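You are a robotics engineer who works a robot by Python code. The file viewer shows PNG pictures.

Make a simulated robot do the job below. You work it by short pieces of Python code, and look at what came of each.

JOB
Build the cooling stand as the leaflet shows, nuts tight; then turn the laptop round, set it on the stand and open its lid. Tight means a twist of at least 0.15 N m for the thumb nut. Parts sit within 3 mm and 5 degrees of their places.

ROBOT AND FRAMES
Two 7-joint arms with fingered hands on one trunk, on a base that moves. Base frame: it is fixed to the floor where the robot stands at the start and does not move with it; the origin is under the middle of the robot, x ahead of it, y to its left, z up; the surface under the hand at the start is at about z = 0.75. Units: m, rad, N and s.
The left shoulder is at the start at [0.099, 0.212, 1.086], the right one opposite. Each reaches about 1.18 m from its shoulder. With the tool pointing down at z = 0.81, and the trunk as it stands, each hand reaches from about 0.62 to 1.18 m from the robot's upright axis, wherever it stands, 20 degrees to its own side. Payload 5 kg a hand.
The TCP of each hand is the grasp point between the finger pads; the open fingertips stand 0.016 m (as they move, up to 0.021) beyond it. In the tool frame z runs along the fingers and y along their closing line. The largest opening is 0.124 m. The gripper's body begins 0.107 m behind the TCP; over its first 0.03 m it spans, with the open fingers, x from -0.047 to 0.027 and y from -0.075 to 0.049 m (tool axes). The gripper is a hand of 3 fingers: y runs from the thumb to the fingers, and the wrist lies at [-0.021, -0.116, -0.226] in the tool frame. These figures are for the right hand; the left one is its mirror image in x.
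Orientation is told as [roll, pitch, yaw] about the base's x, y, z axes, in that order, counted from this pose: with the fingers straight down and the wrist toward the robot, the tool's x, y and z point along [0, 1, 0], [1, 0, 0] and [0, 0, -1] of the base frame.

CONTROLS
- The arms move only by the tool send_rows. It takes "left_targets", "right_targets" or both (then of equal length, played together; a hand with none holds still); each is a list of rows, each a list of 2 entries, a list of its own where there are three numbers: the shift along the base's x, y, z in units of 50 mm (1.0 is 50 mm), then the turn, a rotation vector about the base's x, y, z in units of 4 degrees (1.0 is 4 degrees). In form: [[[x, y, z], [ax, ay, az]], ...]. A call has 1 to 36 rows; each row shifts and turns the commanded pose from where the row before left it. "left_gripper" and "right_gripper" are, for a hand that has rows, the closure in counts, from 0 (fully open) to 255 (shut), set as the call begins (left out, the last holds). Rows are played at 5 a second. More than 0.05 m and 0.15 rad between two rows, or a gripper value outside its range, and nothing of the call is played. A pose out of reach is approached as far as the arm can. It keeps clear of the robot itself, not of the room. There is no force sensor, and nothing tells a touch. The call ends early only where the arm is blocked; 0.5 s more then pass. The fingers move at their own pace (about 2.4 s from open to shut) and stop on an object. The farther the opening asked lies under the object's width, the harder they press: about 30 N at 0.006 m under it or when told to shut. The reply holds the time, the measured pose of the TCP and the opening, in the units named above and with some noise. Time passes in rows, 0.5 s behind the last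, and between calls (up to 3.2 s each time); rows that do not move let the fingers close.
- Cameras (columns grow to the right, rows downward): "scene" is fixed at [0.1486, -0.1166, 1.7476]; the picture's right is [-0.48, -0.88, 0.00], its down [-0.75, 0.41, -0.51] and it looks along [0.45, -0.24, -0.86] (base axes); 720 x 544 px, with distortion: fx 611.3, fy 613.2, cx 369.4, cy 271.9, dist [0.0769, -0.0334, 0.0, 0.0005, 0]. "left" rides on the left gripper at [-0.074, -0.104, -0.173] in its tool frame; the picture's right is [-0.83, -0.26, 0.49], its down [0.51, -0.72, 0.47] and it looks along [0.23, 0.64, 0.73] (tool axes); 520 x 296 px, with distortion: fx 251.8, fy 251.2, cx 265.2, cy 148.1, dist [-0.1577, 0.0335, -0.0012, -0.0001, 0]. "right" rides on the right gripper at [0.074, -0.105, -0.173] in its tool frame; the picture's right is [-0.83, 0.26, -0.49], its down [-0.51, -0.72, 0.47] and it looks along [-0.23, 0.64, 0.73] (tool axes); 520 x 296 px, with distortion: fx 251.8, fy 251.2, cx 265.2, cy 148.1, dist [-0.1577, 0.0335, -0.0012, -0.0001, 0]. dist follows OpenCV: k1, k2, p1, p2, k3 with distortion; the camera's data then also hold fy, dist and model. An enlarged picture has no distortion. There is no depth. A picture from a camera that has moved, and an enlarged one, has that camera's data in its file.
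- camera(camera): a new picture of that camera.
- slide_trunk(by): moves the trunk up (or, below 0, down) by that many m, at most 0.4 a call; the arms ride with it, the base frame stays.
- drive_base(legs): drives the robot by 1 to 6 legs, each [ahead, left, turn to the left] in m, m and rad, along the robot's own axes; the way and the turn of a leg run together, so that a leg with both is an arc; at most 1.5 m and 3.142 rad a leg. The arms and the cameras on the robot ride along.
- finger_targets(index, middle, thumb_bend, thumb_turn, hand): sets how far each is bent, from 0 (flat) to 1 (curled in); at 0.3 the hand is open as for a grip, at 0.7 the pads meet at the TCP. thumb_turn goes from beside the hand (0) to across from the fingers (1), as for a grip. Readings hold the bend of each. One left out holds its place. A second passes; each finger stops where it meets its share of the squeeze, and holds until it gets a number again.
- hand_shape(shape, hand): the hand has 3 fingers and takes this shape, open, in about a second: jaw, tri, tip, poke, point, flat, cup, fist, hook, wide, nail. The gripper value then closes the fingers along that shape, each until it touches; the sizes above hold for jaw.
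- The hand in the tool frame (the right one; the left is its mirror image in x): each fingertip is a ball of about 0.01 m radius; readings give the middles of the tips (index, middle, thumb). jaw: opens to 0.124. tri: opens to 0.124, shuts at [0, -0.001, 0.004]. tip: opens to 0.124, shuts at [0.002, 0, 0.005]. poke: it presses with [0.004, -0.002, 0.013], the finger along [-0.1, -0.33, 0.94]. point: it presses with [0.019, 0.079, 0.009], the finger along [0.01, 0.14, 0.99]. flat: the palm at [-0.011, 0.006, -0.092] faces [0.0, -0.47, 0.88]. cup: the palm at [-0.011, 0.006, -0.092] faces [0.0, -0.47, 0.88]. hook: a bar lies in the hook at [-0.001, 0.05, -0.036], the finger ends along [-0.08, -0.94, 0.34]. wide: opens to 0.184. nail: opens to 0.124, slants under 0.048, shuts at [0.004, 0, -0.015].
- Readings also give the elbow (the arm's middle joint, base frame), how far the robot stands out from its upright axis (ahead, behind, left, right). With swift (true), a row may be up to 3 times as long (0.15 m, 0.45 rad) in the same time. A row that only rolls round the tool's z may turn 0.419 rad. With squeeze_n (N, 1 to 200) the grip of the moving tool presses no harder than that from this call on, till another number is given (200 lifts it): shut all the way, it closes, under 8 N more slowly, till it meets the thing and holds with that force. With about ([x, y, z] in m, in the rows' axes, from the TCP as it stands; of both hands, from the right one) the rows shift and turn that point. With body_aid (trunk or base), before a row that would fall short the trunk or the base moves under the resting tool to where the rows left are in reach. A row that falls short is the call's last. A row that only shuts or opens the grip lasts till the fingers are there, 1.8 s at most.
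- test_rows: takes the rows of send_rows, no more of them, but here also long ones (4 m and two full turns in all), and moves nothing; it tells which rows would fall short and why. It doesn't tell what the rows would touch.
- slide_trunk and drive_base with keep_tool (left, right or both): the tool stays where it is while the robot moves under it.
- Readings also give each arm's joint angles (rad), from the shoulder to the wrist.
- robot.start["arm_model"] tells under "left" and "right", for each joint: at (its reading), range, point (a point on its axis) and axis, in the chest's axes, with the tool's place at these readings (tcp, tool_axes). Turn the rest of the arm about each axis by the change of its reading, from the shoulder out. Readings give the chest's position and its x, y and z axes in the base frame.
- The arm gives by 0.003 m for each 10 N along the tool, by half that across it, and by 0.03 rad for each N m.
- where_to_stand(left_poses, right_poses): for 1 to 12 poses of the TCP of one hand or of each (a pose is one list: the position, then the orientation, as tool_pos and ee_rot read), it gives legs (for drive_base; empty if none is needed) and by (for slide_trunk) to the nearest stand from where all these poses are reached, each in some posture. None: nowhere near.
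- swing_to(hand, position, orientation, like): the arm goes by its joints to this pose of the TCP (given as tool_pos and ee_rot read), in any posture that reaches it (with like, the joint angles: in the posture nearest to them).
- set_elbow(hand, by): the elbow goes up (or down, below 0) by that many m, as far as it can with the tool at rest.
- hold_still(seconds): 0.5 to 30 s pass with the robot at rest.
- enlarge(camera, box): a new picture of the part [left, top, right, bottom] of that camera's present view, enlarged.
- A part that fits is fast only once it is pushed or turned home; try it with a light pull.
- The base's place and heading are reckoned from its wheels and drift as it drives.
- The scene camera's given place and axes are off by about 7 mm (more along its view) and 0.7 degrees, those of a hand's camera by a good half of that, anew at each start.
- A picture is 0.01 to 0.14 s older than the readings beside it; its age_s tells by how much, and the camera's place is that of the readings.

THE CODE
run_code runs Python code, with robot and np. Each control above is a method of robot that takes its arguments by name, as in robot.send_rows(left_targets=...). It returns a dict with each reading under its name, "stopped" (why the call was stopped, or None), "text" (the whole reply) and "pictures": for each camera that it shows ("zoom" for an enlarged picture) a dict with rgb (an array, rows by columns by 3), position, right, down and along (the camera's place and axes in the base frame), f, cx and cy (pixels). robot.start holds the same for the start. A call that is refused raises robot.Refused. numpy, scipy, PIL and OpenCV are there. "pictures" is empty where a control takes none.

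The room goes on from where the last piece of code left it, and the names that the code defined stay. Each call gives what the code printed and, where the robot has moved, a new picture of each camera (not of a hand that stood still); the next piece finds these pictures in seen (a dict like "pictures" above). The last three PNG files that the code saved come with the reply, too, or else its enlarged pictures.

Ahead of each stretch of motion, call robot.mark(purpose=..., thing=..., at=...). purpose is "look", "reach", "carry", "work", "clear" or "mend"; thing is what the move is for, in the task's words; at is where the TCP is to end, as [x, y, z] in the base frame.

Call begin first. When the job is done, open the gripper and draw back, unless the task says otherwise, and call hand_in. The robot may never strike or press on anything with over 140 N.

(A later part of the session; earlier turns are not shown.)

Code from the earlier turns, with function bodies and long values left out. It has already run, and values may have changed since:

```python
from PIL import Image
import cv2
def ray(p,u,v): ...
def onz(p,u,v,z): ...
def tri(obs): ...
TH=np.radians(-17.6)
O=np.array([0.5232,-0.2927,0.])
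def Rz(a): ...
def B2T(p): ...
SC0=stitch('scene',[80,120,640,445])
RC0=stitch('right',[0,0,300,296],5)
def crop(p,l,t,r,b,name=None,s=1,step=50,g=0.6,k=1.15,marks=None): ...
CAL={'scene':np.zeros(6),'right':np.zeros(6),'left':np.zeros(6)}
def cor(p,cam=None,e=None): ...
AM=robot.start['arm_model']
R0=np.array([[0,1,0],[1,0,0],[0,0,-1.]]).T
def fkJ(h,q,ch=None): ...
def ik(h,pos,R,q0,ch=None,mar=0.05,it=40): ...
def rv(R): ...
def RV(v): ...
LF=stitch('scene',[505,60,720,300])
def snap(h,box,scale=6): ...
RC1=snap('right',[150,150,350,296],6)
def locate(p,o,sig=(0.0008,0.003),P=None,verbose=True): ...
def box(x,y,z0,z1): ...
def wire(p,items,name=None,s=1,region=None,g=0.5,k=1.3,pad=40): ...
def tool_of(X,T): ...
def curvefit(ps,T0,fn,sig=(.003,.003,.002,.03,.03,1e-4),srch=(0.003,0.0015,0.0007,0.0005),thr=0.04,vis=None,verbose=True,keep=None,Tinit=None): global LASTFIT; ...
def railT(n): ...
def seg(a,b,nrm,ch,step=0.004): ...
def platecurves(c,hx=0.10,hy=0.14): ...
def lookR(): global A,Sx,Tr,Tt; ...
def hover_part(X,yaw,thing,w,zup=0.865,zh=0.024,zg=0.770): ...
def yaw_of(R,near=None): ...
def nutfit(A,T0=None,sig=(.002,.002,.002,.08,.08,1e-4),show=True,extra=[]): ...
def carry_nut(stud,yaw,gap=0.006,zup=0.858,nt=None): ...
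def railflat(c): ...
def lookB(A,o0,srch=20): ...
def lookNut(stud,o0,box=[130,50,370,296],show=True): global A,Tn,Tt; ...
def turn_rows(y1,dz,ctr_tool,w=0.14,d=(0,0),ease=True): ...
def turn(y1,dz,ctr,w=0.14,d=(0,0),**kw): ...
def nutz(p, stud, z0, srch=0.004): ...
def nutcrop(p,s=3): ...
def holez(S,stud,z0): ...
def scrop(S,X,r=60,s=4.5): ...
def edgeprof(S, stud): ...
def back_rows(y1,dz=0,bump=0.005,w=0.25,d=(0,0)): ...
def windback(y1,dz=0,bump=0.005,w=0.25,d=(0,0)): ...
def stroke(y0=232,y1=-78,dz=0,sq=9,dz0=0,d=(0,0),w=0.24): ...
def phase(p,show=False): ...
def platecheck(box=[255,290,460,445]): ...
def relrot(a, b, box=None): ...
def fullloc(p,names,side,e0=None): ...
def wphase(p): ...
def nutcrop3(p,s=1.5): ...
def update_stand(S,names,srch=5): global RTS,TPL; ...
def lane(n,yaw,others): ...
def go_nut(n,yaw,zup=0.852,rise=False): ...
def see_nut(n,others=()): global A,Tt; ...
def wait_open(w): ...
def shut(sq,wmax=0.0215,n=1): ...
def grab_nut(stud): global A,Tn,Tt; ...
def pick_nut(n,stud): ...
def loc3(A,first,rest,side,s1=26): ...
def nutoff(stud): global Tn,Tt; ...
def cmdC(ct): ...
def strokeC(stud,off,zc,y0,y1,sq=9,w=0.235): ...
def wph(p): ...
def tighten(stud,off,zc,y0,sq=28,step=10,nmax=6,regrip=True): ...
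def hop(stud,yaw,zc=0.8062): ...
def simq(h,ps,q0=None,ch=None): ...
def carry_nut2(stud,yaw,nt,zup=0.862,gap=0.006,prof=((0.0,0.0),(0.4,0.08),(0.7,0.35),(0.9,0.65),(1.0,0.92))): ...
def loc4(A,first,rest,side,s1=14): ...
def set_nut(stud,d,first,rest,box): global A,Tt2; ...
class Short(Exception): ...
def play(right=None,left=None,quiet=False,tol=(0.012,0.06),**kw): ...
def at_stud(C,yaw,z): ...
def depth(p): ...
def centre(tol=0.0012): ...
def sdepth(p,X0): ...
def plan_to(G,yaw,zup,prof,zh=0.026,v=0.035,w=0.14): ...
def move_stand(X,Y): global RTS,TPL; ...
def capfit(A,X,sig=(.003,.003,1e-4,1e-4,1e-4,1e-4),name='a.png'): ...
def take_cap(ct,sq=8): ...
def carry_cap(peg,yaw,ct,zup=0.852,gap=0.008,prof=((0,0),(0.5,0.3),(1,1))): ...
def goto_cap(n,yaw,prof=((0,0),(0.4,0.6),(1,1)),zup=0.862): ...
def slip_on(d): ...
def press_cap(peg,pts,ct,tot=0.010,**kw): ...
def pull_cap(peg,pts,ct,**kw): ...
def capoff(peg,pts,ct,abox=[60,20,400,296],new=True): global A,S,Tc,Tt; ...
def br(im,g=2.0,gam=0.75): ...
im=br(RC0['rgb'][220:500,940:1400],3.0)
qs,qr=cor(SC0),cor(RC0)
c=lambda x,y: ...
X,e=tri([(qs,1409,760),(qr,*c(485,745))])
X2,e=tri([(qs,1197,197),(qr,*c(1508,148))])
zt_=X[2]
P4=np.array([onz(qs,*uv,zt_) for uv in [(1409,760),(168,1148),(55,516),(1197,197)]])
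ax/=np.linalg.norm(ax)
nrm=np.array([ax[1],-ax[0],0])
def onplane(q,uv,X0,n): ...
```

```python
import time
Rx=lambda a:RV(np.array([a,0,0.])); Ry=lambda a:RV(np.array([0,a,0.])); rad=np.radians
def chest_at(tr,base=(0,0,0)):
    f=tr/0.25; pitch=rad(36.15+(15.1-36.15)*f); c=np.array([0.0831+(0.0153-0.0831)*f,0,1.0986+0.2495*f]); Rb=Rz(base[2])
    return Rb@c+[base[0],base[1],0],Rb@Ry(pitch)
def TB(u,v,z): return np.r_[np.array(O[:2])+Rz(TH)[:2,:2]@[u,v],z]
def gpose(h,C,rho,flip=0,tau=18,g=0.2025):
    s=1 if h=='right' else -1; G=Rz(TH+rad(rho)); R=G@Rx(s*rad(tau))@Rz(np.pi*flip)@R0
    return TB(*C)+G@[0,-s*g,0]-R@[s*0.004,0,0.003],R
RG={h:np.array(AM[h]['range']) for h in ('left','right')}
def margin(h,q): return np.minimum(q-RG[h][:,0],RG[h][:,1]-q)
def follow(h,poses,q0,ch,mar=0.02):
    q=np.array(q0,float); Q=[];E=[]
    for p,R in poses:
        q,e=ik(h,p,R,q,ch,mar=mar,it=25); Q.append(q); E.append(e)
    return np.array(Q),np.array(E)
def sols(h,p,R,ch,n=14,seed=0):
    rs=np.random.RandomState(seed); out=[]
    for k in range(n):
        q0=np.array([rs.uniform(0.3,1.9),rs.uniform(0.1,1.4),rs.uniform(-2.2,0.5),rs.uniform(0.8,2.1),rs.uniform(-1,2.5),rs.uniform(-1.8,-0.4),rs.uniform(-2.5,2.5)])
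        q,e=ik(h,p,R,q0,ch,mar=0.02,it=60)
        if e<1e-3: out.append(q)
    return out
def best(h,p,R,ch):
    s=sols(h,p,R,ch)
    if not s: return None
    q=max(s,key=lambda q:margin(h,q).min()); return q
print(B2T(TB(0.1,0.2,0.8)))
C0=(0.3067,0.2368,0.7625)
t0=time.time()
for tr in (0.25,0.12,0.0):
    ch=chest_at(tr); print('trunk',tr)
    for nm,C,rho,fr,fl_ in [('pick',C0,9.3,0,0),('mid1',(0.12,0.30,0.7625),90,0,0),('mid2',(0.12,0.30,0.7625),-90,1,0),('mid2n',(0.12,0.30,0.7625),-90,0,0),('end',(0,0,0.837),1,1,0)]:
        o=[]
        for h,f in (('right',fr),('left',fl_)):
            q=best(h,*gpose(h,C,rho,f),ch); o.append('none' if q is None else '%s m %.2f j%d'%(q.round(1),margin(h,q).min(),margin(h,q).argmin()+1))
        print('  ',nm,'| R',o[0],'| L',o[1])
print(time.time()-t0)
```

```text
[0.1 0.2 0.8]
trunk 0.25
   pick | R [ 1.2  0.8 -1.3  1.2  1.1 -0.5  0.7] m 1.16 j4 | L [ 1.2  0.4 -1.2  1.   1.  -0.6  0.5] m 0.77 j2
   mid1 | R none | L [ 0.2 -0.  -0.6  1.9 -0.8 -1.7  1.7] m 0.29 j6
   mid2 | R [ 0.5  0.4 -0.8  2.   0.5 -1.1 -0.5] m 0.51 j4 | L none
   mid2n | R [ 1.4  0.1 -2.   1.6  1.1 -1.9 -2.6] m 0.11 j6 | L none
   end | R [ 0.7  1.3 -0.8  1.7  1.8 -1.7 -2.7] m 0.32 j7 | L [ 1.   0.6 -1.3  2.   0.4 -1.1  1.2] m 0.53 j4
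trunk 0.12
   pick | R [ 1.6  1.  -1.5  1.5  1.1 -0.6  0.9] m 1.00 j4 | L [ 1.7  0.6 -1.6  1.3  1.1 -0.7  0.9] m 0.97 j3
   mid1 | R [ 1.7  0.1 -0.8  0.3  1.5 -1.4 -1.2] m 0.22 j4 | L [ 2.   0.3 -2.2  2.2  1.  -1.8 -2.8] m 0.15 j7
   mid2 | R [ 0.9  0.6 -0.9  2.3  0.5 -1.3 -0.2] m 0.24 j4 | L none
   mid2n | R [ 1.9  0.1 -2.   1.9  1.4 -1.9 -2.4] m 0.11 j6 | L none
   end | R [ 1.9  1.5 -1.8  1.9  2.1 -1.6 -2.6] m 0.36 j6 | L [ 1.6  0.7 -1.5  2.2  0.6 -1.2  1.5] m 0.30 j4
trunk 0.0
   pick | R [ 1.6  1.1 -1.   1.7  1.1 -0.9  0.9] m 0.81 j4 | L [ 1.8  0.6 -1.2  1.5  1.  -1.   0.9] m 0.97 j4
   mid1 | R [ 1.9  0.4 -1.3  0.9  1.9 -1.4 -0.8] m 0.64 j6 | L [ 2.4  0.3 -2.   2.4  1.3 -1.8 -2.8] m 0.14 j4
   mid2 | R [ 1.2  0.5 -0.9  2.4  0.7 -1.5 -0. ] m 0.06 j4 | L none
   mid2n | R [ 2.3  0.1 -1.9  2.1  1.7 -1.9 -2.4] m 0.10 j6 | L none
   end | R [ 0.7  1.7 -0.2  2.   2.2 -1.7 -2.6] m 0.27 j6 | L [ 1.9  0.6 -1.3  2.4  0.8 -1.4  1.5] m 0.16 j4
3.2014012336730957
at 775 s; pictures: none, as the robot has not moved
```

```python
def base_of(ub,vb,hd):
    p=TB(ub,vb,0); return (p[0],p[1],TH+rad(hd))
SEED={('right','pick'):[1.6,1.,-1.5,1.5,1.1,-0.6,0.9],('left','pick'):[1.7,0.6,-1.6,1.3,1.1,-0.7,0.9],('right','m1'):[1.9,0.4,-1.3,0.9,1.9,-1.4,-0.8],('left','m1'):[2.,0.3,-2.2,2.2,1.,-1.8,-2.8],
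      ('right','m2'):[0.9,0.6,-0.9,2.3,0.5,-1.3,-0.2],('left','m2'):[1.9,0.4,-1.3,0.9,1.9,-1.4,-0.8],('right','end'):[1.9,1.5,-1.8,1.9,2.1,-1.6,-2.6],('left','end'):[1.6,0.7,-1.5,2.2,0.6,-1.2,1.5]}
def mg(h,key,pose,ch,seed=None):
    q,e=ik(h,*pose,np.array(seed if seed is not None else SEED[h,key],float),ch,mar=0.0,it=60)
    return (margin(h,q).min() if e<1e-3 else -e*5),q
def evalk(base,tr,uc,vc,th,tau=15,keys=('pick','m1','m2','end'),v=False):
    ch=chest_at(tr,base); out={}
    for key,C,rho,fr in [('pick',C0,9.3,0),('m1',(uc,vc,0.7625),th,0),('m2',(uc,vc,0.7625),th-180,1),('end',(0,0,0.837),1,1)]:
        if key not in keys: continue
        for h,f in (('right',fr),('left',0)):
            m,q=mg(h,key,gpose(h,C,rho,f,tau),ch); out[h[0]+key]=round(m,2)
            if v: print(h,key,q.round(2),'m %.2f j%d'%(m,margin(h,q).argmin()+1))
    return out
for tr in (0.0,0.06,0.12,0.18):
    for uc in (0.03,0.06,0.10):
        print(tr,uc,{k:float(x) for k,x in evalk((0,0,0),tr,uc,0.30,90).items()})
```

```text
0.0 0.03 {'rpick': 0.8, 'lpick': 0.96, 'rm1': 0.79, 'lm1': -0.04, 'rm2': -0.11, 'lm2': 0.44, 'rend': 0.15, 'lend': 0.16}
0.0 0.06 {'rpick': 0.8, 'lpick': 0.96, 'rm1': 0.76, 'lm1': 0.03, 'rm2': -0.03, 'lm2': 0.4, 'rend': 0.15, 'lend': 0.16}
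0.0 0.1 {'rpick': 0.8, 'lpick': 0.96, 'rm1': 0.71, 'lm1': 0.11, 'rm2': 0.05, 'lm2': -0.04, 'rend': 0.15, 'lend': 0.16}
0.06 0.03 {'rpick': 0.88, 'lpick': 1.01, 'rm1': 0.83, 'lm1': 0.05, 'rm2': 0.02, 'lm2': 0.46, 'rend': 0.25, 'lend': 0.22}
0.06 0.06 {'rpick': 0.88, 'lpick': 1.01, 'rm1': 0.8, 'lm1': 0.11, 'rm2': 0.06, 'lm2': 0.36, 'rend': 0.25, 'lend': 0.22}
0.06 0.1 {'rpick': 0.88, 'lpick': 1.01, 'rm1': 0.74, 'lm1': 0.18, 'rm2': 0.13, 'lm2': -0.16, 'rend': 0.25, 'lend': 0.22}
0.12 0.03 {'rpick': 0.99, 'lpick': 0.96, 'rm1': 0.87, 'lm1': 0.15, 'rm2': 0.12, 'lm2': 0.38, 'rend': 0.35, 'lend': 0.3}
0.12 0.06 {'rpick': 0.99, 'lpick': 0.96, 'rm1': 0.82, 'lm1': 0.21, 'rm2': 0.16, 'lm2': -0.11, 'rend': 0.35, 'lend': 0.3}
0.12 0.1 {'rpick': 0.99, 'lpick': 0.96, 'rm1': 0.64, 'lm1': 0.17, 'rm2': 0.23, 'lm2': -0.28, 'rend': 0.35, 'lend': 0.3}
0.18 0.03 {'rpick': 1.02, 'lpick': 0.9, 'rm1': 0.8, 'lm1': 0.25, 'rm2': 0.24, 'lm2': -0.13, 'rend': 0.36, 'lend': 0.39}
0.18 0.06 {'rpick': 1.02, 'lpick': 0.9, 'rm1': 0.67, 'lm1': 0.24, 'rm2': 0.28, 'lm2': -0.27, 'rend': 0.36, 'lend': 0.39}
0.18 0.1 {'rpick': 1.02, 'lpick': 0.9, 'rm1': -0.01, 'lm1': 0.16, 'rm2': 0.34, 'lm2': -0.42, 'rend': 0.36, 'lend': 0.39}
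at 775 s; pictures: none, as the robot has not moved
```

```python
res=[]
t0=time.time()
for tr in (0.08,0.16,0.25):
  for ub in (-0.64,-0.57,-0.50):
    for vb in (0.0,0.113,0.23,0.35):
      for hd in (-20,-5,10,17.5,30):
        for uc in (0.08,0.13):
            r=evalk(base_of(ub,vb,hd),tr,uc,0.30,90); res.append(((tr,ub,vb,hd,uc),r))
print(time.time()-t0)
for nm,ks in (('stage1',['rpick','lpick','rm1','lm1']),('stage2',['rm2','lm2','rend','lend']),('both',['rpick','lpick','rm1','lm1','rm2','lm2','rend','lend'])):
    print(nm)
    for a,r in sorted(res,key=lambda x:-min(x[1][k] for k in ks))[:9]: print('  ',a,{k:float(r[k]) for k in ks})
```

```text
18.012237310409546
stage1
   (0.25, -0.5, 0.23, 10, 0.08) {'rpick': 0.93, 'lpick': 0.9, 'rm1': 0.66, 'lm1': 0.26}
   (0.25, -0.5, 0.23, 17.5, 0.08) {'rpick': 0.94, 'lpick': 0.83, 'rm1': 0.84, 'lm1': 0.26}
   (0.25, -0.5, 0.23, 17.5, 0.13) {'rpick': 0.94, 'lpick': 0.83, 'rm1': 0.46, 'lm1': 0.26}
   (0.16, -0.5, 0.113, 17.5, 0.13) {'rpick': 0.86, 'lpick': 0.94, 'rm1': 0.73, 'lm1': 0.24}
   (0.16, -0.5, 0.113, 10, 0.13) {'rpick': 0.94, 'lpick': 0.94, 'rm1': 0.49, 'lm1': 0.23}
   (0.16, -0.57, 0.23, 17.5, 0.08) {'rpick': 1.02, 'lpick': 0.8, 'rm1': 0.76, 'lm1': 0.22}
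   (0.16, -0.5, 0.113, 30, 0.08) {'rpick': 0.76, 'lpick': 0.77, 'rm1': 0.95, 'lm1': 0.22}
   (0.25, -0.5, 0.35, 10, 0.13) {'rpick': 0.9, 'lpick': 0.83, 'rm1': 0.22, 'lm1': 0.25}
   (0.16, -0.57, 0.23, 10, 0.08) {'rpick': 1.01, 'lpick': 0.95, 'rm1': 0.58, 'lm1': 0.21}
stage2
   (0.25, -0.5, 0.0, -5, 0.08) {'rm2': 0.49, 'lm2': 0.37, 'rend': 0.5, 'lend': 0.22}
   (0.25, -0.5, 0.113, -5, 0.08) {'rm2': 0.52, 'lm2': 0.6, 'rend': 0.33, 'lend': 0.2}
   (0.08, -0.57, 0.113, 10, 0.08) {'rm2': 0.2, 'lm2': 0.3, 'rend': 0.27, 'lend': 0.18}
   (0.16, -0.57, 0.23, -5, 0.08) {'rm2': 0.32, 'lm2': 0.54, 'rend': 0.18, 'lend': 0.23}
   (0.16, -0.5, 0.113, 17.5, 0.08) {'rm2': 0.18, 'lm2': 0.28, 'rend': 0.44, 'lend': 0.2}
   (0.25, -0.57, 0.113, -20, 0.08) {'rm2': 0.51, 'lm2': 0.37, 'rend': 0.18, 'lend': 0.24}
   (0.16, -0.57, 0.113, -5, 0.08) {'rm2': 0.46, 'lm2': 0.49, 'rend': 0.35, 'lend': 0.17}
   (0.16, -0.5, 0.0, 10, 0.08) {'rm2': 0.43, 'lm2': 0.44, 'rend': 0.52, 'lend': 0.15}
   (0.16, -0.5, 0.113, 10, 0.08) {'rm2': 0.23, 'lm2': 0.55, 'rend': 0.45, 'lend': 0.14}
both
   (0.16, -0.5, 0.113, 17.5, 0.08) {'rpick': 0.86, 'lpick': 0.94, 'rm1': 0.86, 'lm1': 0.19, 'rm2': 0.18, 'lm2': 0.28, 'rend': 0.44, 'lend': 0.2}
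   (0.16, -0.5, 0.113, 10, 0.08) {'rpick': 0.94, 'lpick': 0.94, 'rm1': 0.66, 'lm1': 0.14, 'rm2': 0.23, 'lm2': 0.55, 'rend': 0.45, 'lend': 0.14}
   (0.08, -0.57, 0.113, 10, 0.08) {'rpick': 1.01, 'lpick': 1.01, 'rm1': 0.6, 'lm1': 0.12, 'rm2': 0.2, 'lm2': 0.3, 'rend': 0.27, 'lend': 0.18}
   (0.08, -0.57, 0.23, -5, 0.08) {'rpick': 1.03, 'lpick': 0.78, 'rm1': 0.33, 'lm1': 0.12, 'rm2': 0.19, 'lm2': 0.6, 'rend': 0.14, 'lend': 0.11}
   (0.16, -0.5, 0.23, -5, 0.08) {'rpick': 0.99, 'lpick': 0.73, 'rm1': 0.46, 'lm1': 0.16, 'rm2': 0.19, 'lm2': 0.73, 'rend': 0.24, 'lend': 0.09}
   (0.16, -0.5, 0.23, 10, 0.08) {'rpick': 0.96, 'lpick': 0.89, 'rm1': 0.83, 'lm1': 0.15, 'rm2': 0.09, 'lm2': 0.53, 'rend': 0.24, 'lend': 0.21}
   (0.16, -0.5, 0.0, 10, 0.08) {'rpick': 0.98, 'lpick': 0.94, 'rm1': 0.39, 'lm1': 0.08, 'rm2': 0.43, 'lm2': 0.44, 'rend': 0.52, 'lend': 0.15}
   (0.08, -0.57, 0.23, 10, 0.08) {'rpick': 1.03, 'lpick': 0.95, 'rm1': 0.7, 'lm1': 0.13, 'rm2': 0.06, 'lm2': 0.36, 'rend': 0.16, 'lend': 0.25}
   (0.08, -0.5, 0.35, -5, 0.13) {'rpick': 1.05, 'lpick': 0.58, 'rm1': 0.58, 'lm1': 0.1, 'rm2': 0.06, 'lm2': 0.69, 'rend': 0.07, 'lend': 0.13}
at 775 s; pictures: none, as the robot has not moved
```

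```python
SEED['left','pickF']=[1.7,0.6,-1.6,0.9,1.9,-1.5,-2.6]; SEED['left','m1F']=[0.9,0.6,-0.9,2.3,0.5,-1.3,-0.2]
def evalF(base,tr,uc,vc,th,tau=14):
    ch=chest_at(tr,base); r=evalk(base,tr,uc,vc,th,tau)
    r['lpickF']=round(mg('left','pickF',gpose('left',C0,9.3,1,tau),ch)[0],2); r['lm1F']=round(mg('left','m1F',gpose('left',(uc,vc,0.7625),th,1,tau),ch)[0],2); return r
res=[]
for tr in (0.12,0.18,0.25):
  for ub in (-0.57,-0.52,-0.47):
    for vb in (0.113,0.18,0.25):
      for hd in (-10,0,10,17.5):
        for uc in (0.07,0.11):
            res.append(((tr,ub,vb,hd,uc),evalF(base_of(ub,vb,hd),tr,uc,0.295,90)))
for nm,ks in (('flipL',['rpick','lpickF','rm1','lm1F','rm2','lm2','rend','lend']),('natL',['rpick','lpick','rm1','lm1','rm2','lm2','rend','lend'])):
    print(nm)
    for a,r in sorted(res,key=lambda x:-min(x[1][k] for k in ks))[:9]: print('  ',a,{k:float(r[k]) for k in ks})
```

```text
flipL
   (0.18, -0.52, 0.25, 0, 0.11) {'rpick': 0.98, 'lpickF': 0.23, 'rm1': 0.31, 'lm1F': 0.22, 'rm2': 0.27, 'lm2': 0.46, 'rend': 0.19, 'lend': 0.23}
   (0.18, -0.52, 0.25, 0, 0.07) {'rpick': 0.98, 'lpickF': 0.23, 'rm1': 0.6, 'lm1F': 0.15, 'rm2': 0.2, 'lm2': 0.72, 'rend': 0.19, 'lend': 0.23}
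   (0.18, -0.47, 0.18, 10, 0.11) {'rpick': 0.89, 'lpickF': 0.2, 'rm1': 0.78, 'lm1F': 0.19, 'rm2': 0.18, 'lm2': 0.55, 'rend': 0.35, 'lend': 0.15}
   (0.25, -0.47, 0.25, 0, 0.07) {'rpick': 0.9, 'lpickF': 0.22, 'rm1': 0.61, 'lm1F': 0.23, 'rm2': 0.27, 'lm2': 0.74, 'rend': 0.15, 'lend': 0.27}
   (0.25, -0.47, 0.25, 0, 0.11) {'rpick': 0.9, 'lpickF': 0.22, 'rm1': 0.37, 'lm1F': 0.29, 'rm2': 0.34, 'lm2': 0.51, 'rend': 0.15, 'lend': 0.27}
   (0.12, -0.52, 0.18, 10, 0.11) {'rpick': 0.92, 'lpickF': 0.14, 'rm1': 0.75, 'lm1F': 0.17, 'rm2': 0.14, 'lm2': 0.44, 'rend': 0.3, 'lend': 0.15}
   (0.18, -0.52, 0.18, 0, 0.07) {'rpick': 0.98, 'lpickF': 0.14, 'rm1': 0.47, 'lm1F': 0.14, 'rm2': 0.27, 'lm2': 0.67, 'rend': 0.31, 'lend': 0.17}
   (0.18, -0.47, 0.25, 0, 0.11) {'rpick': 0.98, 'lpickF': 0.34, 'rm1': 0.62, 'lm1F': 0.13, 'rm2': 0.18, 'lm2': 0.73, 'rend': 0.22, 'lend': 0.13}
   (0.25, -0.47, 0.25, -10, 0.07) {'rpick': 0.85, 'lpickF': 0.3, 'rm1': 0.29, 'lm1F': 0.17, 'rm2': 0.33, 'lm2': 0.88, 'rend': 0.13, 'lend': 0.2}
natL
   (0.18, -0.52, 0.113, 10, 0.07) {'rpick': 1.0, 'lpick': 0.92, 'rm1': 0.63, 'lm1': 0.21, 'rm2': 0.28, 'lm2': 0.47, 'rend': 0.44, 'lend': 0.22}
   (0.18, -0.52, 0.18, 10, 0.07) {'rpick': 1.01, 'lpick': 0.93, 'rm1': 0.75, 'lm1': 0.21, 'rm2': 0.2, 'lm2': 0.5, 'rend': 0.31, 'lend': 0.25}
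   (0.25, -0.47, 0.18, 0, 0.07) {'rpick': 0.9, 'lpick': 0.91, 'rm1': 0.48, 'lm1': 0.2, 'rm2': 0.34, 'lm2': 0.76, 'rend': 0.28, 'lend': 0.21}
   (0.25, -0.47, 0.18, 10, 0.07) {'rpick': 0.95, 'lpick': 0.89, 'rm1': 0.75, 'lm1': 0.2, 'rm2': 0.28, 'lm2': 0.53, 'rend': 0.28, 'lend': 0.28}
   (0.18, -0.52, 0.25, 0, 0.11) {'rpick': 0.98, 'lpick': 0.87, 'rm1': 0.31, 'lm1': 0.21, 'rm2': 0.27, 'lm2': 0.46, 'rend': 0.19, 'lend': 0.23}
   (0.18, -0.52, 0.25, 0, 0.07) {'rpick': 0.98, 'lpick': 0.87, 'rm1': 0.6, 'lm1': 0.18, 'rm2': 0.2, 'lm2': 0.72, 'rend': 0.19, 'lend': 0.23}
   (0.12, -0.57, 0.18, 0, 0.07) {'rpick': 1.05, 'lpick': 0.92, 'rm1': 0.4, 'lm1': 0.17, 'rm2': 0.24, 'lm2': 0.58, 'rend': 0.25, 'lend': 0.17}
   (0.18, -0.52, 0.18, 0, 0.07) {'rpick': 0.98, 'lpick': 0.9, 'rm1': 0.47, 'lm1': 0.21, 'rm2': 0.27, 'lm2': 0.67, 'rend': 0.31, 'lend': 0.17}
   (0.18, -0.47, 0.113, 17.5, 0.07) {'rpick': 0.82, 'lpick': 0.91, 'rm1': 0.92, 'lm1': 0.17, 'rm2': 0.17, 'lm2': 0.53, 'rend': 0.47, 'lend': 0.17}
at 775 s; pictures: none, as the robot has not moved
```

```python
L1=snap('left',[130,170,520,296],scale=4); Image.fromarray(br(L1['rgb'],1.8)).save('a.png')
S=snap('scene',[0,150,340,330],scale=4); Image.fromarray(br(S['rgb'],2.2)).save('b.png')
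```

```text
at 775 s; pictures: a.png, b.png
```

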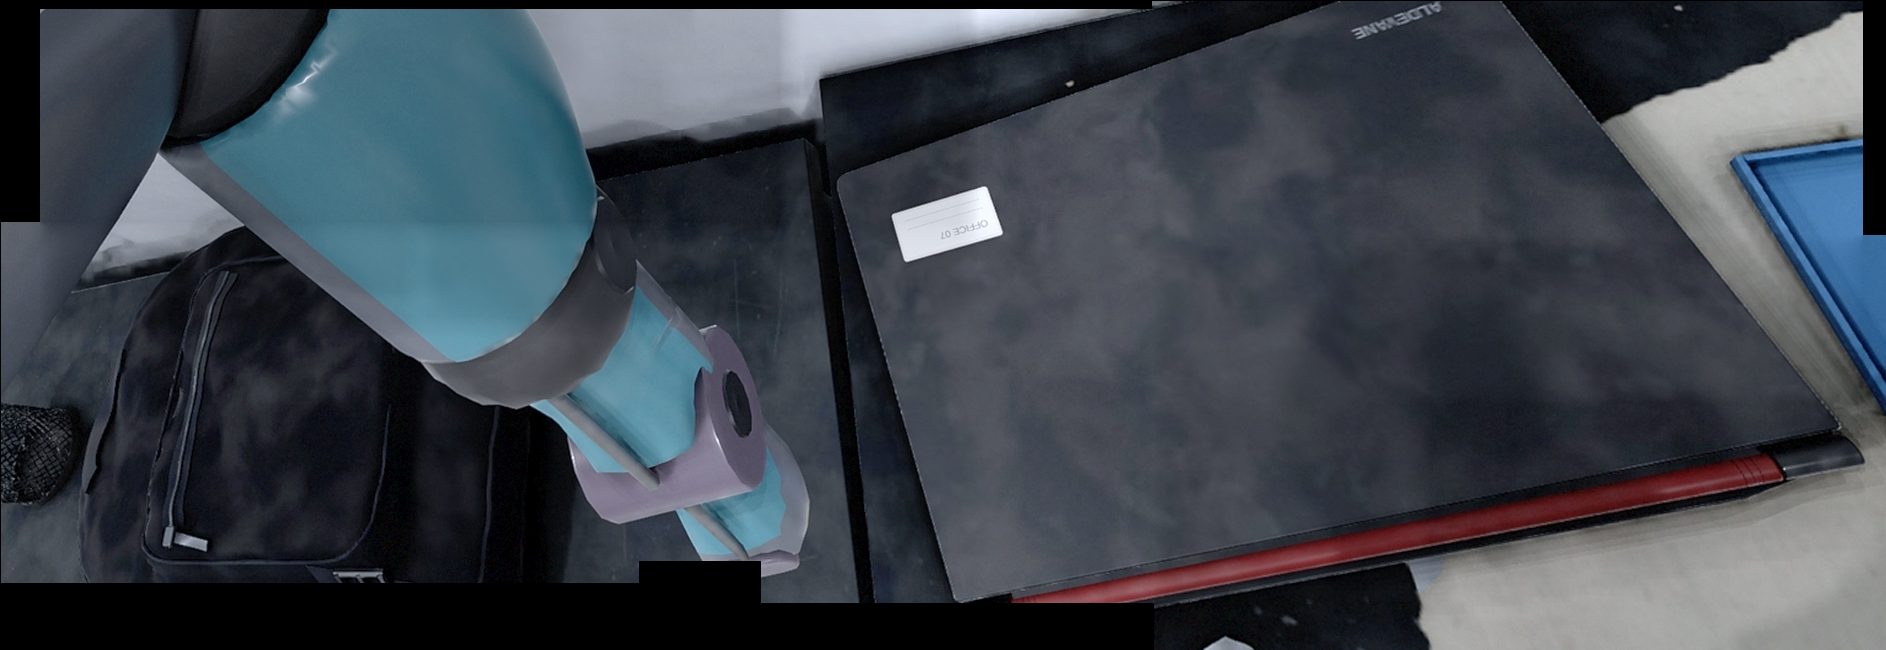

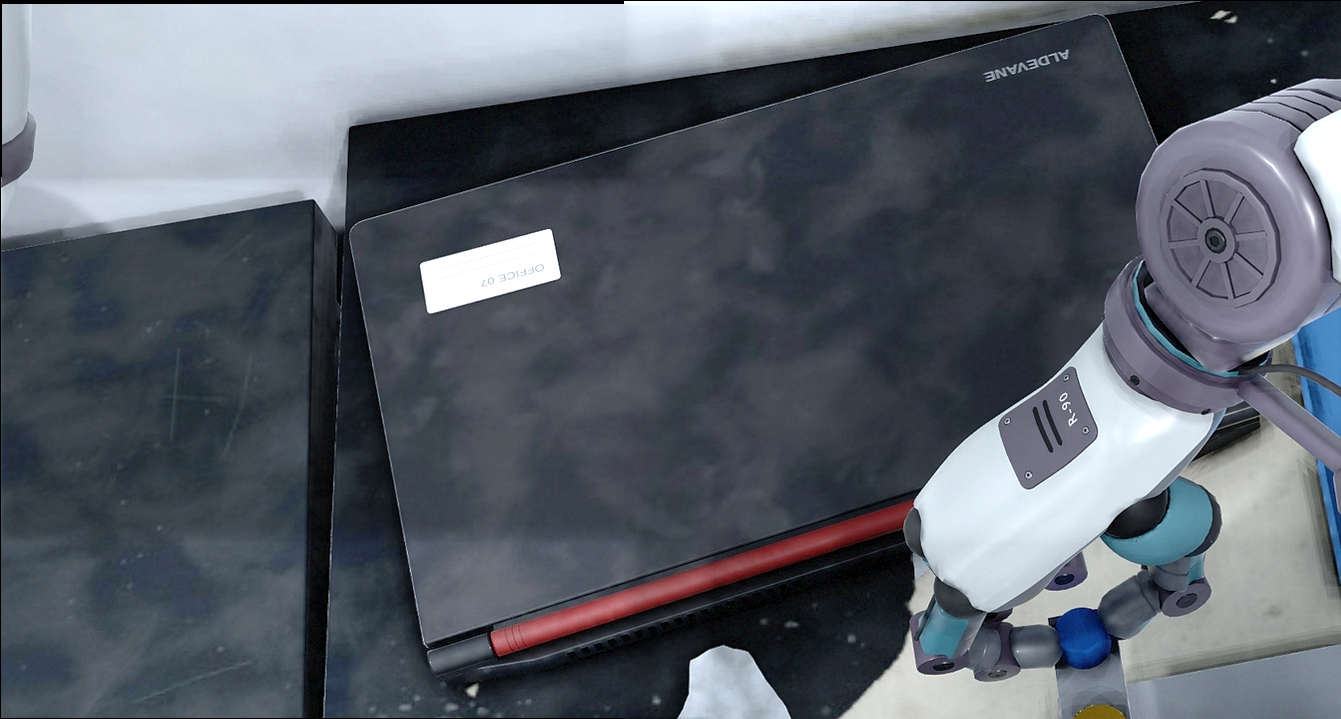

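```python
print(CAL)
q=cor(S); zl_=0.7768
pairs={'labTL':((420,263),(891,213),zl_),'labTR':((552,228),(986,185),zl_),'labBR':((561,277),(1003,234),zl_),'labBL':((428,314),(905,262),zl_),'lidNL':((424,645),(957,600),zl_),'tabC':((349,126),(820,78),0.751),'fleck':((1274,81),(1678,8),0.751)}
PP={k:onz(q,*a,z) for k,(a,b,z) in pairs.items()}; o={k:b for k,(a,b,z) in pairs.items()}
PP['lidNR']=P4[0]; o['lidNR']=(1838,427)
L1.pop('e',None); locate(L1,o,sig=(0.005,0.01),P=PP)
X,e=tri([(q,314,199),(cor(L1),806,138)]); print('cabinet corner',B2T(X),e,'table corner',B2T(PP['tabC']))
print('table left edge',B2T(onz(q,324,717,0.751)),'cab edge',B2T(onz(q,305,717,X[2])))
print('bag right edge at cab height',B2T(onz(cor(L1),525,450,X[2]+0.03)),'bag top',B2T(onz(cor(L1),385,450,X[2]+0.12)))
for k in ('labTL','labTR','labBR','labBL'): print(k,B2T(PP[k]))
```

```text
{'scene': array([ 0.0043, -0.0029,  0.0048, -0.0198, -0.0052, -0.0002]), 'right': array([ 0.0014,  0.0011, -0.001 ,  0.0044, -0.0007, -0.0018]), 'left': array([ 0.,  0.,  0., -0.,  0.,  0.])}
view e [-0.0011 -0.0016 -0.0025 -0.0008  0.0023 -0.0001] res px {'labTL': 0.7, 'labTR': 0.8, 'labBR': 1.7, 'labBL': 0.8, 'lidNL': 1.3, 'tabC': 1.5, 'fleck': 1.3, 'lidNR': 1.1}
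cabinet corner [0.4461 0.4758 0.7495] [0.0005, 0.0005] table corner [0.4889 0.46   0.751 ]
table left edge [0.1517 0.4595 0.751 ] cab edge [0.1541 0.4685 0.7495]
bag right edge at cab height [0.249  0.6915 0.7795] bag top [0.2443 0.7392 0.8695]
labTL [0.3745 0.4126 0.7768]
labTR [0.3834 0.3499 0.7768]
labBR [0.3532 0.3458 0.7768]
labBL [0.3436 0.4083 0.7768]
at 775 s; pictures: none, as the robot has not moved
```

```python
LW,LD=0.3845,0.2425
def lidcurves(c,hx=LD/2,hy=LW/2,m=0.012):
    return [seg((hx,-hy+m,0),(hx,hy-m,0),(1,0,0),'|log'),seg((-hx+0.003,-hy,0),(hx-m,-hy,0),(0,-1,0),'|log'),seg((-hx+0.003,hy,0),(hx-m,hy,0),(0,1,0),'|log'),seg((-hx,-hy+0.003,0),(-hx,hy-0.003,0),(-1,0,0),'|log')]
LAP=(np.r_[P4.mean(0)[:2],0.7765],Rz(TH+rad(9.4)))
LAP=curvefit([SC0],LAP,lidcurves,sig=(.003,.003,1e-5,1e-5,1e-5,.02),thr=0.02,srch=(0.002,0.001,0.0005))
print('label in lid',[(1000*tool_of(PP[k],LAP)).round(1) for k in ('labTL','labTR','labBR','labBL')]); LAB={k:tool_of(PP[k],LAP) for k in ('labTL','labTR','labBR','labBL')}
LIDW=box((-LD/2,LD/2),(-LW/2,LW/2),-0.0055,0)
wire(SC0,[(LAP,LIDW,(0,255,0))],'a.png',s=1.0)
XC=-0.009
C0=B2T(LAP[0]+LAP[1]@[XC,0,0]); rho0=np.degrees(rv(Rz(TH).T@LAP[1])[2]); print(C0,rho0)
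BS=base_of(-0.52,0.14,10); print(BS); chn=chest_at(0.19,BS)
def spl(keys,n):
    from scipy.interpolate import PchipInterpolator
    K=np.array(keys,float); f=PchipInterpolator(K[:,0],K[:,1:]); s=np.linspace(0,1,n+1)[1:]; s=s-np.sin(2*np.pi*s)/(2*np.pi)*0.75; return f(s)
st1=spl([(0,C0[0],C0[1],0.775,rho0),(0.25,0.245,0.262,0.78,20),(0.5,0.19,0.29,0.78,44),(0.75,0.13,0.297,0.78,69),(1,0.075,0.295,0.775,90)],34)
st2=spl([(0,0.075,0.295,0.855,-90),(0.5,0.05,0.17,0.86,-42),(1,0.0,0.0,0.85,1)],34)
TAU=15
for nm,st,fl_,seeds in (('1',st1,(0,0),('pick','pick')),('2',st2,(1,0),('m2','m2'))):
    for h,f,sd in zip(('right','left'),fl_,seeds):
        ps_=[gpose(h,k[:3],k[3],f,TAU) for k in st]; q0,e=ik(h,*ps_[0],np.array(SEED[h,sd],float),chn,mar=0.02,it=60)
        Q,E=follow(h,ps_,q0,chn); M=np.array([margin(h,q) for q in Q])
        print(nm,h,'maxE %.4f'%E.max(),'min margins',M.min(0).round(2),'max q6 %.2f'%Q[:,5].max(),'max step',np.abs(np.diff(Q,axis=0)).max(0).round(2)); print('   ',Q[0].round(2),Q[-1].round(2))
```

```text
fit T [0.3175 0.2386 0.7765] rot deg [-0.   -0.    9.69] n [282] med res px 0.9
label in lid [array([ 85.5, 162. ,   0.3]), array([83.8, 98.6,  0.3]), array([53.3, 99.7,  0.3]), array([ 54.3, 162.9,   0.3])]
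[0.3086 0.2371 0.7765] 9.692212572992096
(np.float64(0.052077168084725456), np.float64(0.007976532072532516), np.float64(-0.1315574386047438))
1 right maxE 0.0000 min margins [1.46 0.64 1.01 0.73 1.02 0.79 2.  ] max q6 -0.58 max step [0.01 0.05 0.04 0.07 0.13 0.06 0.2 ]
    [ 1.5   0.86 -1.55  1.45  0.97 -0.6   0.95] [ 1.46  0.24 -1.24  0.77  1.81 -1.22 -1.  ]
1 left maxE 0.0660 min margins [1.42 1.07 0.68 0.2  2.02 0.02 0.02] max q6 -0.66 max step [0.21 0.07 0.25 0.07 0.16 0.12 0.26]
    [ 1.55  0.74 -1.63  1.48  0.84 -0.66  1.17] [ 1.23  0.69 -1.68  2.3   0.48 -1.99  2.98]
2 right maxE 0.0000 min margins [1.84 0.92 1.49 0.09 0.94 0.27 0.44] max q6 -1.04 max step [0.01 0.06 0.01 0.04 0.12 0.07 0.17]
    [ 0.82  0.52 -1.03  2.38  0.56 -1.38 -0.14] [ 1.13  1.3  -1.08  1.84  1.88 -1.74 -2.57]
2 left maxE 0.0000 min margins [1.36 0.6  1.22 0.23 0.92 0.52 1.6 ] max q6 -0.82 max step [0.03 0.05 0.02 0.09 0.13 0.06 0.18]
    [ 1.61  0.2  -1.34  0.66  1.94 -1.49 -1.28] [ 1.16  0.73 -1.32  2.28  0.4  -1.3   1.41]
at 775 s; pictures: a.png
```

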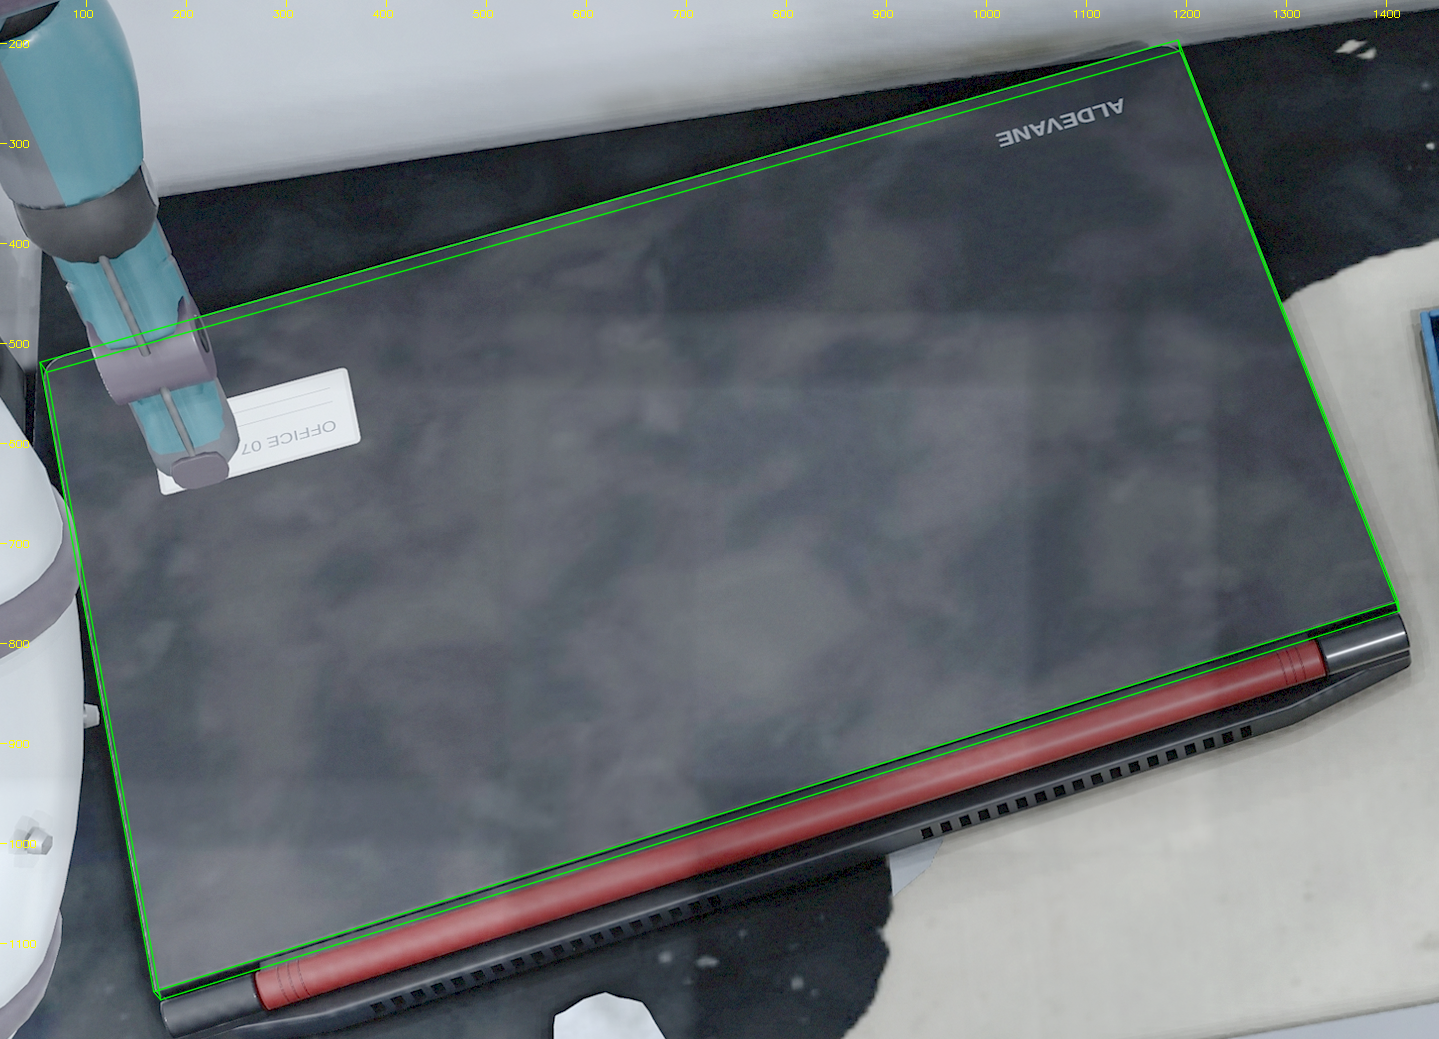

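```python
def ikm(h,pos,R,q0,ch,it=14,T=0.08):
    q=np.array(q0,float); lo,hi=RG[h].T
    for k in range(it):
        p,Rt,J,_=fkJ(h,q,ch); e=np.r_[pos-p,0.3*cv2.Rodrigues(R@Rt.T)[0].ravel()]
        Ji=J.T@np.linalg.inv(J@J.T+2e-5*np.eye(6)); dq=Ji@e
        if k<it-3:
            n=np.linalg.svd(J)[2][-1]; al=np.linspace(-0.12,0.12,9); Qc=q+dq+al[:,None]*n
            c=np.exp(-np.clip(np.minimum(Qc-lo,hi-Qc),-1,0.8)/T).sum(1)+1e-4*np.abs(al); dq=dq+al[c.argmin()]*n
        q=q+dq*min(1,0.4/(np.abs(dq).max()+1e-9))
    return q,np.linalg.norm(e)
def pathm(h,ps_,seed,ch,full=False):
    q,e=ikm(h,*ps_[0],seed,ch,it=30); Q=[q];E=[e]
    for p,R in ps_[1:]:
        q,e=ikm(h,p,R,q,ch,it=8); Q.append(q); E.append(e)
    Q=np.array(Q); M=np.array([margin(h,q) for q in Q]); m=M.min() if max(E)<2e-3 else min(M.min(),-5*max(E))
    return (round(float(m),2),int(M.min(0).argmin()+1),Q) if full else round(float(m),2)
def keys1(uc,vc,th): return [(C0[0],C0[1],0.7625,rho0),(0.245,0.262,0.78,20),(0.215,0.28,0.78,32),(0.19,0.29,0.78,44),(0.16,0.295,0.78,57),(0.1*0+(0.19+uc)/2,0.297,0.78,69),(uc+0.025,vc,0.78,th-10),(uc,vc,0.7625,th)]
def keys2(uc,vc,th): 
    r=th-180; return [(uc,vc,0.7625,r),(uc,vc,0.865,r)]+[(uc*(1-f)+0.1*f*(1-f),vc*(1-f),0.865,r+(1-r)*f) for f in (0.15,0.3,0.45,0.6,0.75,0.88,1)]+[(0,0,0.837,1)]
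def ev(base,tr,uc,vc=0.295,th=90,tau=14,which=('r1','l1','l1F','r2F','l2')):
    ch=chest_at(tr,base); k1,k2=keys1(uc,vc,th),keys2(uc,vc,th); P=lambda h,ks,f:[gpose(h,k[:3],k[3],f,tau) for k in ks]; r={}
    if 'r1' in which: r['r1']=pathm('right',P('right',k1,0),SEED['right','pick'],ch)
    if 'l1' in which: r['l1']=pathm('left',P('left',k1,0),SEED['left','pick'],ch)
    if 'l1F' in which: r['l1F']=pathm('left',P('left',k1,1)[::-1],SEED['left','m1F'],ch)
    if 'r2F' in which: r['r2F']=pathm('right',P('right',k2,1),SEED['right','m2'],ch)
    if 'l2' in which: r['l2']=pathm('left',P('left',k2,0),SEED['left','m2'],ch)
    return r
t0=time.time(); res=[]
for tr in (0.12,0.19,0.25,0.28):
  for ub in (-0.57,-0.52,-0.47):
    for vb in (0.113,0.2,0.28):
      for hd in (-10,3,17.5):
        for uc in (0.075,0.115):
            res.append(((tr,ub,vb,hd,uc),ev(base_of(ub,vb,hd),tr,uc)))
print(time.time()-t0)
for nm,ks in (('s1 nat',['r1','l1']),('s1 flip',['r1','l1F']),('s2',['r2F','l2']),('all nat',['r1','l1','r2F','l2']),('all flip',['r1','l1F','r2F','l2'])):
    print(nm)
    for a,r in sorted(res,key=lambda x:-min(x[1][k] for k in ks))[:6]: print('  ',a,r)
```

```text
38.36595869064331
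s1 nat
   (0.28, -0.52, 0.113, 17.5, 0.075) {'r1': 0.29, 'l1': -0.03, 'l1F': -0.58, 'r2F': 0.23, 'l2': -1.8}
   (0.28, -0.47, 0.113, 17.5, 0.115) {'r1': 0.44, 'l1': -0.04, 'l1F': -0.31, 'r2F': 0.2, 'l2': -1.91}
   (0.25, -0.52, 0.113, 17.5, 0.075) {'r1': 0.57, 'l1': -0.07, 'l1F': -0.44, 'r2F': 0.17, 'l2': -1.86}
   (0.25, -0.47, 0.113, 17.5, 0.115) {'r1': 0.65, 'l1': -0.08, 'l1F': -0.27, 'r2F': 0.14, 'l2': -0.26}
   (0.28, -0.47, 0.113, 17.5, 0.075) {'r1': 0.75, 'l1': -0.08, 'l1F': -0.31, 'r2F': 0.15, 'l2': -1.91}
   (0.25, -0.57, 0.2, 17.5, 0.075) {'r1': 0.11, 'l1': -0.09, 'l1F': -0.66, 'r2F': 0.2, 'l2': -1.71}
s1 flip
   (0.25, -0.47, 0.28, 3, 0.075) {'r1': 0.73, 'l1': -0.33, 'l1F': 0.22, 'r2F': 0.06, 'l2': 0.28}
   (0.25, -0.47, 0.28, 3, 0.115) {'r1': 0.51, 'l1': -0.28, 'l1F': 0.22, 'r2F': 0.13, 'l2': 0.12}
   (0.19, -0.47, 0.28, 3, 0.115) {'r1': 0.73, 'l1': -0.38, 'l1F': 0.19, 'r2F': 0.02, 'l2': 0.17}
   (0.25, -0.47, 0.28, -10, 0.075) {'r1': 0.33, 'l1': -0.38, 'l1F': 0.19, 'r2F': 0.11, 'l2': 0.19}
   (0.19, -0.52, 0.28, 3, 0.075) {'r1': 0.7, 'l1': -0.37, 'l1F': 0.18, 'r2F': 0.04, 'l2': 0.27}
   (0.19, -0.52, 0.28, 3, 0.115) {'r1': 0.39, 'l1': -0.31, 'l1F': 0.18, 'r2F': 0.12, 'l2': -0.12}
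s2
   (0.28, -0.52, 0.113, -10, 0.075) {'r1': -0.53, 'l1': -0.12, 'l1F': -0.2, 'r2F': 0.31, 'l2': 0.23}
   (0.28, -0.47, 0.113, 3, 0.075) {'r1': -0.03, 'l1': -0.13, 'l1F': -0.15, 'r2F': 0.24, 'l2': 0.22}
   (0.25, -0.52, 0.2, -10, 0.075) {'r1': -0.33, 'l1': -0.26, 'l1F': 0.1, 'r2F': 0.2, 'l2': 0.2}
   (0.25, -0.52, 0.2, -10, 0.115) {'r1': -0.49, 'l1': -0.22, 'l1F': 0.1, 'r2F': 0.21, 'l2': 0.2}
   (0.19, -0.57, 0.2, -10, 0.075) {'r1': -0.31, 'l1': -0.3, 'l1F': 0.03, 'r2F': 0.2, 'l2': 0.19}
   (0.25, -0.47, 0.2, 3, 0.115) {'r1': 0.31, 'l1': -0.23, 'l1F': 0.13, 'r2F': 0.18, 'l2': 0.2}
all nat
   (0.28, -0.47, 0.113, 3, 0.075) {'r1': -0.03, 'l1': -0.13, 'l1F': -0.15, 'r2F': 0.24, 'l2': 0.22}
   (0.19, -0.52, 0.113, 17.5, 0.075) {'r1': 0.81, 'l1': -0.15, 'l1F': -0.31, 'r2F': 0.05, 'l2': -0.13}
   (0.25, -0.47, 0.113, -10, 0.075) {'r1': -0.16, 'l1': 0.13, 'l1F': 0.14, 'r2F': 0.28, 'l2': 0.07}
   (0.25, -0.47, 0.113, 3, 0.115) {'r1': -0.16, 'l1': -0.14, 'l1F': -0.04, 'r2F': 0.25, 'l2': 0.12}
   (0.19, -0.52, 0.113, 3, 0.115) {'r1': -0.14, 'l1': -0.17, 'l1F': -0.14, 'r2F': 0.24, 'l2': -0.05}
   (0.12, -0.52, 0.113, 17.5, 0.115) {'r1': 0.81, 'l1': -0.18, 'l1F': -0.16, 'r2F': 0.01, 'l2': -0.15}
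all flip
   (0.25, -0.47, 0.2, 3, 0.115) {'r1': 0.31, 'l1': -0.23, 'l1F': 0.13, 'r2F': 0.18, 'l2': 0.2}
   (0.19, -0.52, 0.28, -10, 0.075) {'r1': 0.15, 'l1': -0.43, 'l1F': 0.12, 'r2F': 0.12, 'l2': 0.16}
   (0.25, -0.47, 0.2, 3, 0.075) {'r1': 0.59, 'l1': -0.27, 'l1F': 0.13, 'r2F': 0.12, 'l2': 0.2}
   (0.25, -0.47, 0.28, 3, 0.115) {'r1': 0.51, 'l1': -0.28, 'l1F': 0.22, 'r2F': 0.13, 'l2': 0.12}
   (0.25, -0.47, 0.28, -10, 0.075) {'r1': 0.33, 'l1': -0.38, 'l1F': 0.19, 'r2F': 0.11, 'l2': 0.19}
   (0.19, -0.52, 0.2, 3, 0.075) {'r1': 0.57, 'l1': -0.31, 'l1F': 0.08, 'r2F': 0.1, 'l2': 0.19}
at 775 s; pictures: none, as the robot has not moved
```

```python
t0=time.time()
print('stage 1, present base')
for tr in (0.25,0.19,0.12):
    for th in (65,72,80):
        print(tr,th,[(uc,ev((0,0,0),tr,uc,0.30,th,which=('r1','l1'))) for uc in (0.08,0.12,0.16)])
res=[]
for tr in (0.19,0.25):
  for th in (72,80):
    for ub,vb,hd in [(u,v,h) for u in (-0.57,-0.5,-0.44) for v in (0.113,0.25,0.38,0.5) for h in (-15,-28,-40)]:
        for uc in (0.08,0.13):
            res.append(((tr,th,ub,vb,hd,uc),ev(base_of(ub,vb,hd),tr,uc,0.30,th,which=('r2F','l2'))))
for th in (72,80):
    for a,r in sorted([x for x in res if x[0][1]==th],key=lambda x:-min(x[1].values()))[:8]: print('  ',a,r)
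print(time.time()-t0)
```

```text
stage 1, present base
0.25 65 [(0.08, {'r1': 0.43, 'l1': 0.34}), (0.12, {'r1': -0.61, 'l1': 0.36}), (0.16, {'r1': -0.34, 'l1': 0.38})]
0.25 72 [(0.08, {'r1': 0.43, 'l1': 0.24}), (0.12, {'r1': -0.39, 'l1': 0.29}), (0.16, {'r1': -0.23, 'l1': 0.33})]
0.25 80 [(0.08, {'r1': 0.43, 'l1': 0.12}), (0.12, {'r1': -0.21, 'l1': 0.16}), (0.16, {'r1': -0.35, 'l1': 0.21})]
0.19 65 [(0.08, {'r1': 0.76, 'l1': 0.28}), (0.12, {'r1': 0.62, 'l1': 0.31}), (0.16, {'r1': 0.41, 'l1': 0.33})]
0.19 72 [(0.08, {'r1': 0.76, 'l1': 0.18}), (0.12, {'r1': 0.62, 'l1': 0.23}), (0.16, {'r1': 0.34, 'l1': 0.27})]
0.19 80 [(0.08, {'r1': 0.76, 'l1': 0.05}), (0.12, {'r1': 0.44, 'l1': 0.11}), (0.16, {'r1': -0.17, 'l1': 0.15})]
0.12 65 [(0.08, {'r1': 0.93, 'l1': 0.14}), (0.12, {'r1': 0.88, 'l1': 0.22}), (0.16, {'r1': 0.76, 'l1': 0.29})]
0.12 72 [(0.08, {'r1': 0.93, 'l1': 0.12}), (0.12, {'r1': 0.88, 'l1': 0.17}), (0.16, {'r1': 0.74, 'l1': 0.22})]
0.12 80 [(0.08, {'r1': 0.91, 'l1': -0.02}), (0.12, {'r1': 0.79, 'l1': 0.04}), (0.16, {'r1': 0.46, 'l1': 0.1})]
   (0.25, 72, -0.57, 0.113, -28, 0.08) {'r2F': 0.16, 'l2': 0.14}
   (0.25, 72, -0.5, 0.25, -15, 0.08) {'r2F': 0.12, 'l2': 0.17}
   (0.19, 72, -0.57, 0.113, -15, 0.08) {'r2F': 0.3, 'l2': 0.11}
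   (0.19, 72, -0.57, 0.25, -15, 0.08) {'r2F': 0.1, 'l2': 0.19}
   (0.25, 72, -0.5, 0.113, -15, 0.08) {'r2F': 0.33, 'l2': 0.09}
   (0.25, 72, -0.5, 0.113, -15, 0.13) {'r2F': 0.33, 'l2': 0.09}
   (0.25, 72, -0.44, 0.25, -15, 0.08) {'r2F': 0.13, 'l2': 0.08}
   (0.25, 72, -0.44, 0.25, -15, 0.13) {'r2F': 0.18, 'l2': 0.08}
   (0.25, 80, -0.57, 0.113, -28, 0.08) {'r2F': 0.16, 'l2': 0.14}
   (0.25, 80, -0.5, 0.25, -15, 0.08) {'r2F': 0.12, 'l2': 0.17}
   (0.25, 80, -0.5, 0.25, -15, 0.13) {'r2F': 0.12, 'l2': 0.17}
   (0.19, 80, -0.57, 0.113, -15, 0.08) {'r2F': 0.3, 'l2': 0.11}
   (0.19, 80, -0.57, 0.25, -15, 0.08) {'r2F': 0.1, 'l2': 0.19}
   (0.25, 80, -0.5, 0.113, -15, 0.08) {'r2F': 0.33, 'l2': 0.09}
   (0.25, 80, -0.5, 0.113, -15, 0.13) {'r2F': 0.33, 'l2': 0.09}
   (0.25, 80, -0.44, 0.25, -15, 0.08) {'r2F': 0.14, 'l2': 0.08}
31.08491849899292
at 775 s; pictures: none, as the robot has not moved
```

```python
SEED['right','m2N']=[1.3,0.6,-1.7,2.1,0.5,-1.8,2.6]
def ev2(base,tr,uc,vc,th,tau=14,full=False):
    ch=chest_at(tr,base); k2=keys2(uc,vc,th); P=lambda h,ks,f:[gpose(h,k[:3],k[3],f,tau) for k in ks]
    return {'r2N':pathm('right',P('right',k2,0)[::-1],SEED['right','pick'],ch,full),'l2':pathm('left',P('left',k2,0)[::-1],SEED['left','end'],ch,full)}
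t0=time.time(); res=[]
for tr in (0.19,0.25):
  for th in (72,80):
    for ub,vb,hd in [(u,v,h) for u in (-0.57,-0.5,-0.44) for v in (0.3,0.42,0.54,0.66) for h in (-25,-37,-50)]:
        for uc in (0.08,0.13):
            res.append(((tr,th,ub,vb,hd,uc),ev2(base_of(ub,vb,hd),tr,uc,0.30,th)))
for th in (72,80):
    for a,r in sorted([x for x in res if x[0][1]==th],key=lambda x:-min(x[1].values()))[:10]: print('  ',a,r)
print(time.time()-t0)
```

```text
(0.19, 72, -0.57, 0.54, -50, 0.13) {'r2N': -0.07, 'l2': 0.27}
   (0.25, 72, -0.57, 0.42, -50, 0.13) {'r2N': -0.09, 'l2': 0.23}
   (0.25, 72, -0.5, 0.54, -50, 0.13) {'r2N': -0.09, 'l2': 0.34}
   (0.19, 72, -0.57, 0.54, -50, 0.08) {'r2N': -0.14, 'l2': 0.31}
   (0.25, 72, -0.44, 0.66, -37, 0.08) {'r2N': -0.14, 'l2': 0.43}
   (0.19, 72, -0.5, 0.66, -37, 0.08) {'r2N': -0.15, 'l2': 0.42}
   (0.25, 72, -0.5, 0.54, -50, 0.08) {'r2N': -0.15, 'l2': 0.34}
   (0.19, 72, -0.57, 0.42, -50, 0.13) {'r2N': -0.16, 'l2': 0.11}
   (0.19, 72, -0.5, 0.54, -50, 0.13) {'r2N': -0.16, 'l2': 0.23}
   (0.19, 72, -0.44, 0.66, -37, 0.13) {'r2N': -0.16, 'l2': 0.41}
   (0.19, 80, -0.57, 0.54, -50, 0.13) {'r2N': 0.03, 'l2': 0.31}
   (0.25, 80, -0.44, 0.66, -37, 0.13) {'r2N': 0.02, 'l2': 0.37}
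   (0.25, 80, -0.5, 0.54, -50, 0.13) {'r2N': 0.0, 'l2': 0.34}
   (0.25, 80, -0.57, 0.42, -50, 0.13) {'r2N': -0.01, 'l2': 0.23}
   (0.19, 80, -0.57, 0.54, -50, 0.08) {'r2N': -0.02, 'l2': 0.31}
   (0.19, 80, -0.5, 0.66, -37, 0.08) {'r2N': -0.02, 'l2': 0.48}
   (0.19, 80, -0.5, 0.66, -37, 0.13) {'r2N': 0.03, 'l2': -0.02}
   (0.25, 80, -0.44, 0.66, -37, 0.08) {'r2N': -0.02, 'l2': 0.43}
   (0.19, 80, -0.44, 0.66, -37, 0.13) {'r2N': -0.03, 'l2': 0.41}
   (0.19, 80, -0.5, 0.54, -50, 0.13) {'r2N': -0.05, 'l2': 0.23}
19.502067804336548
at 775 s; pictures: none, as the robot has not moved
```

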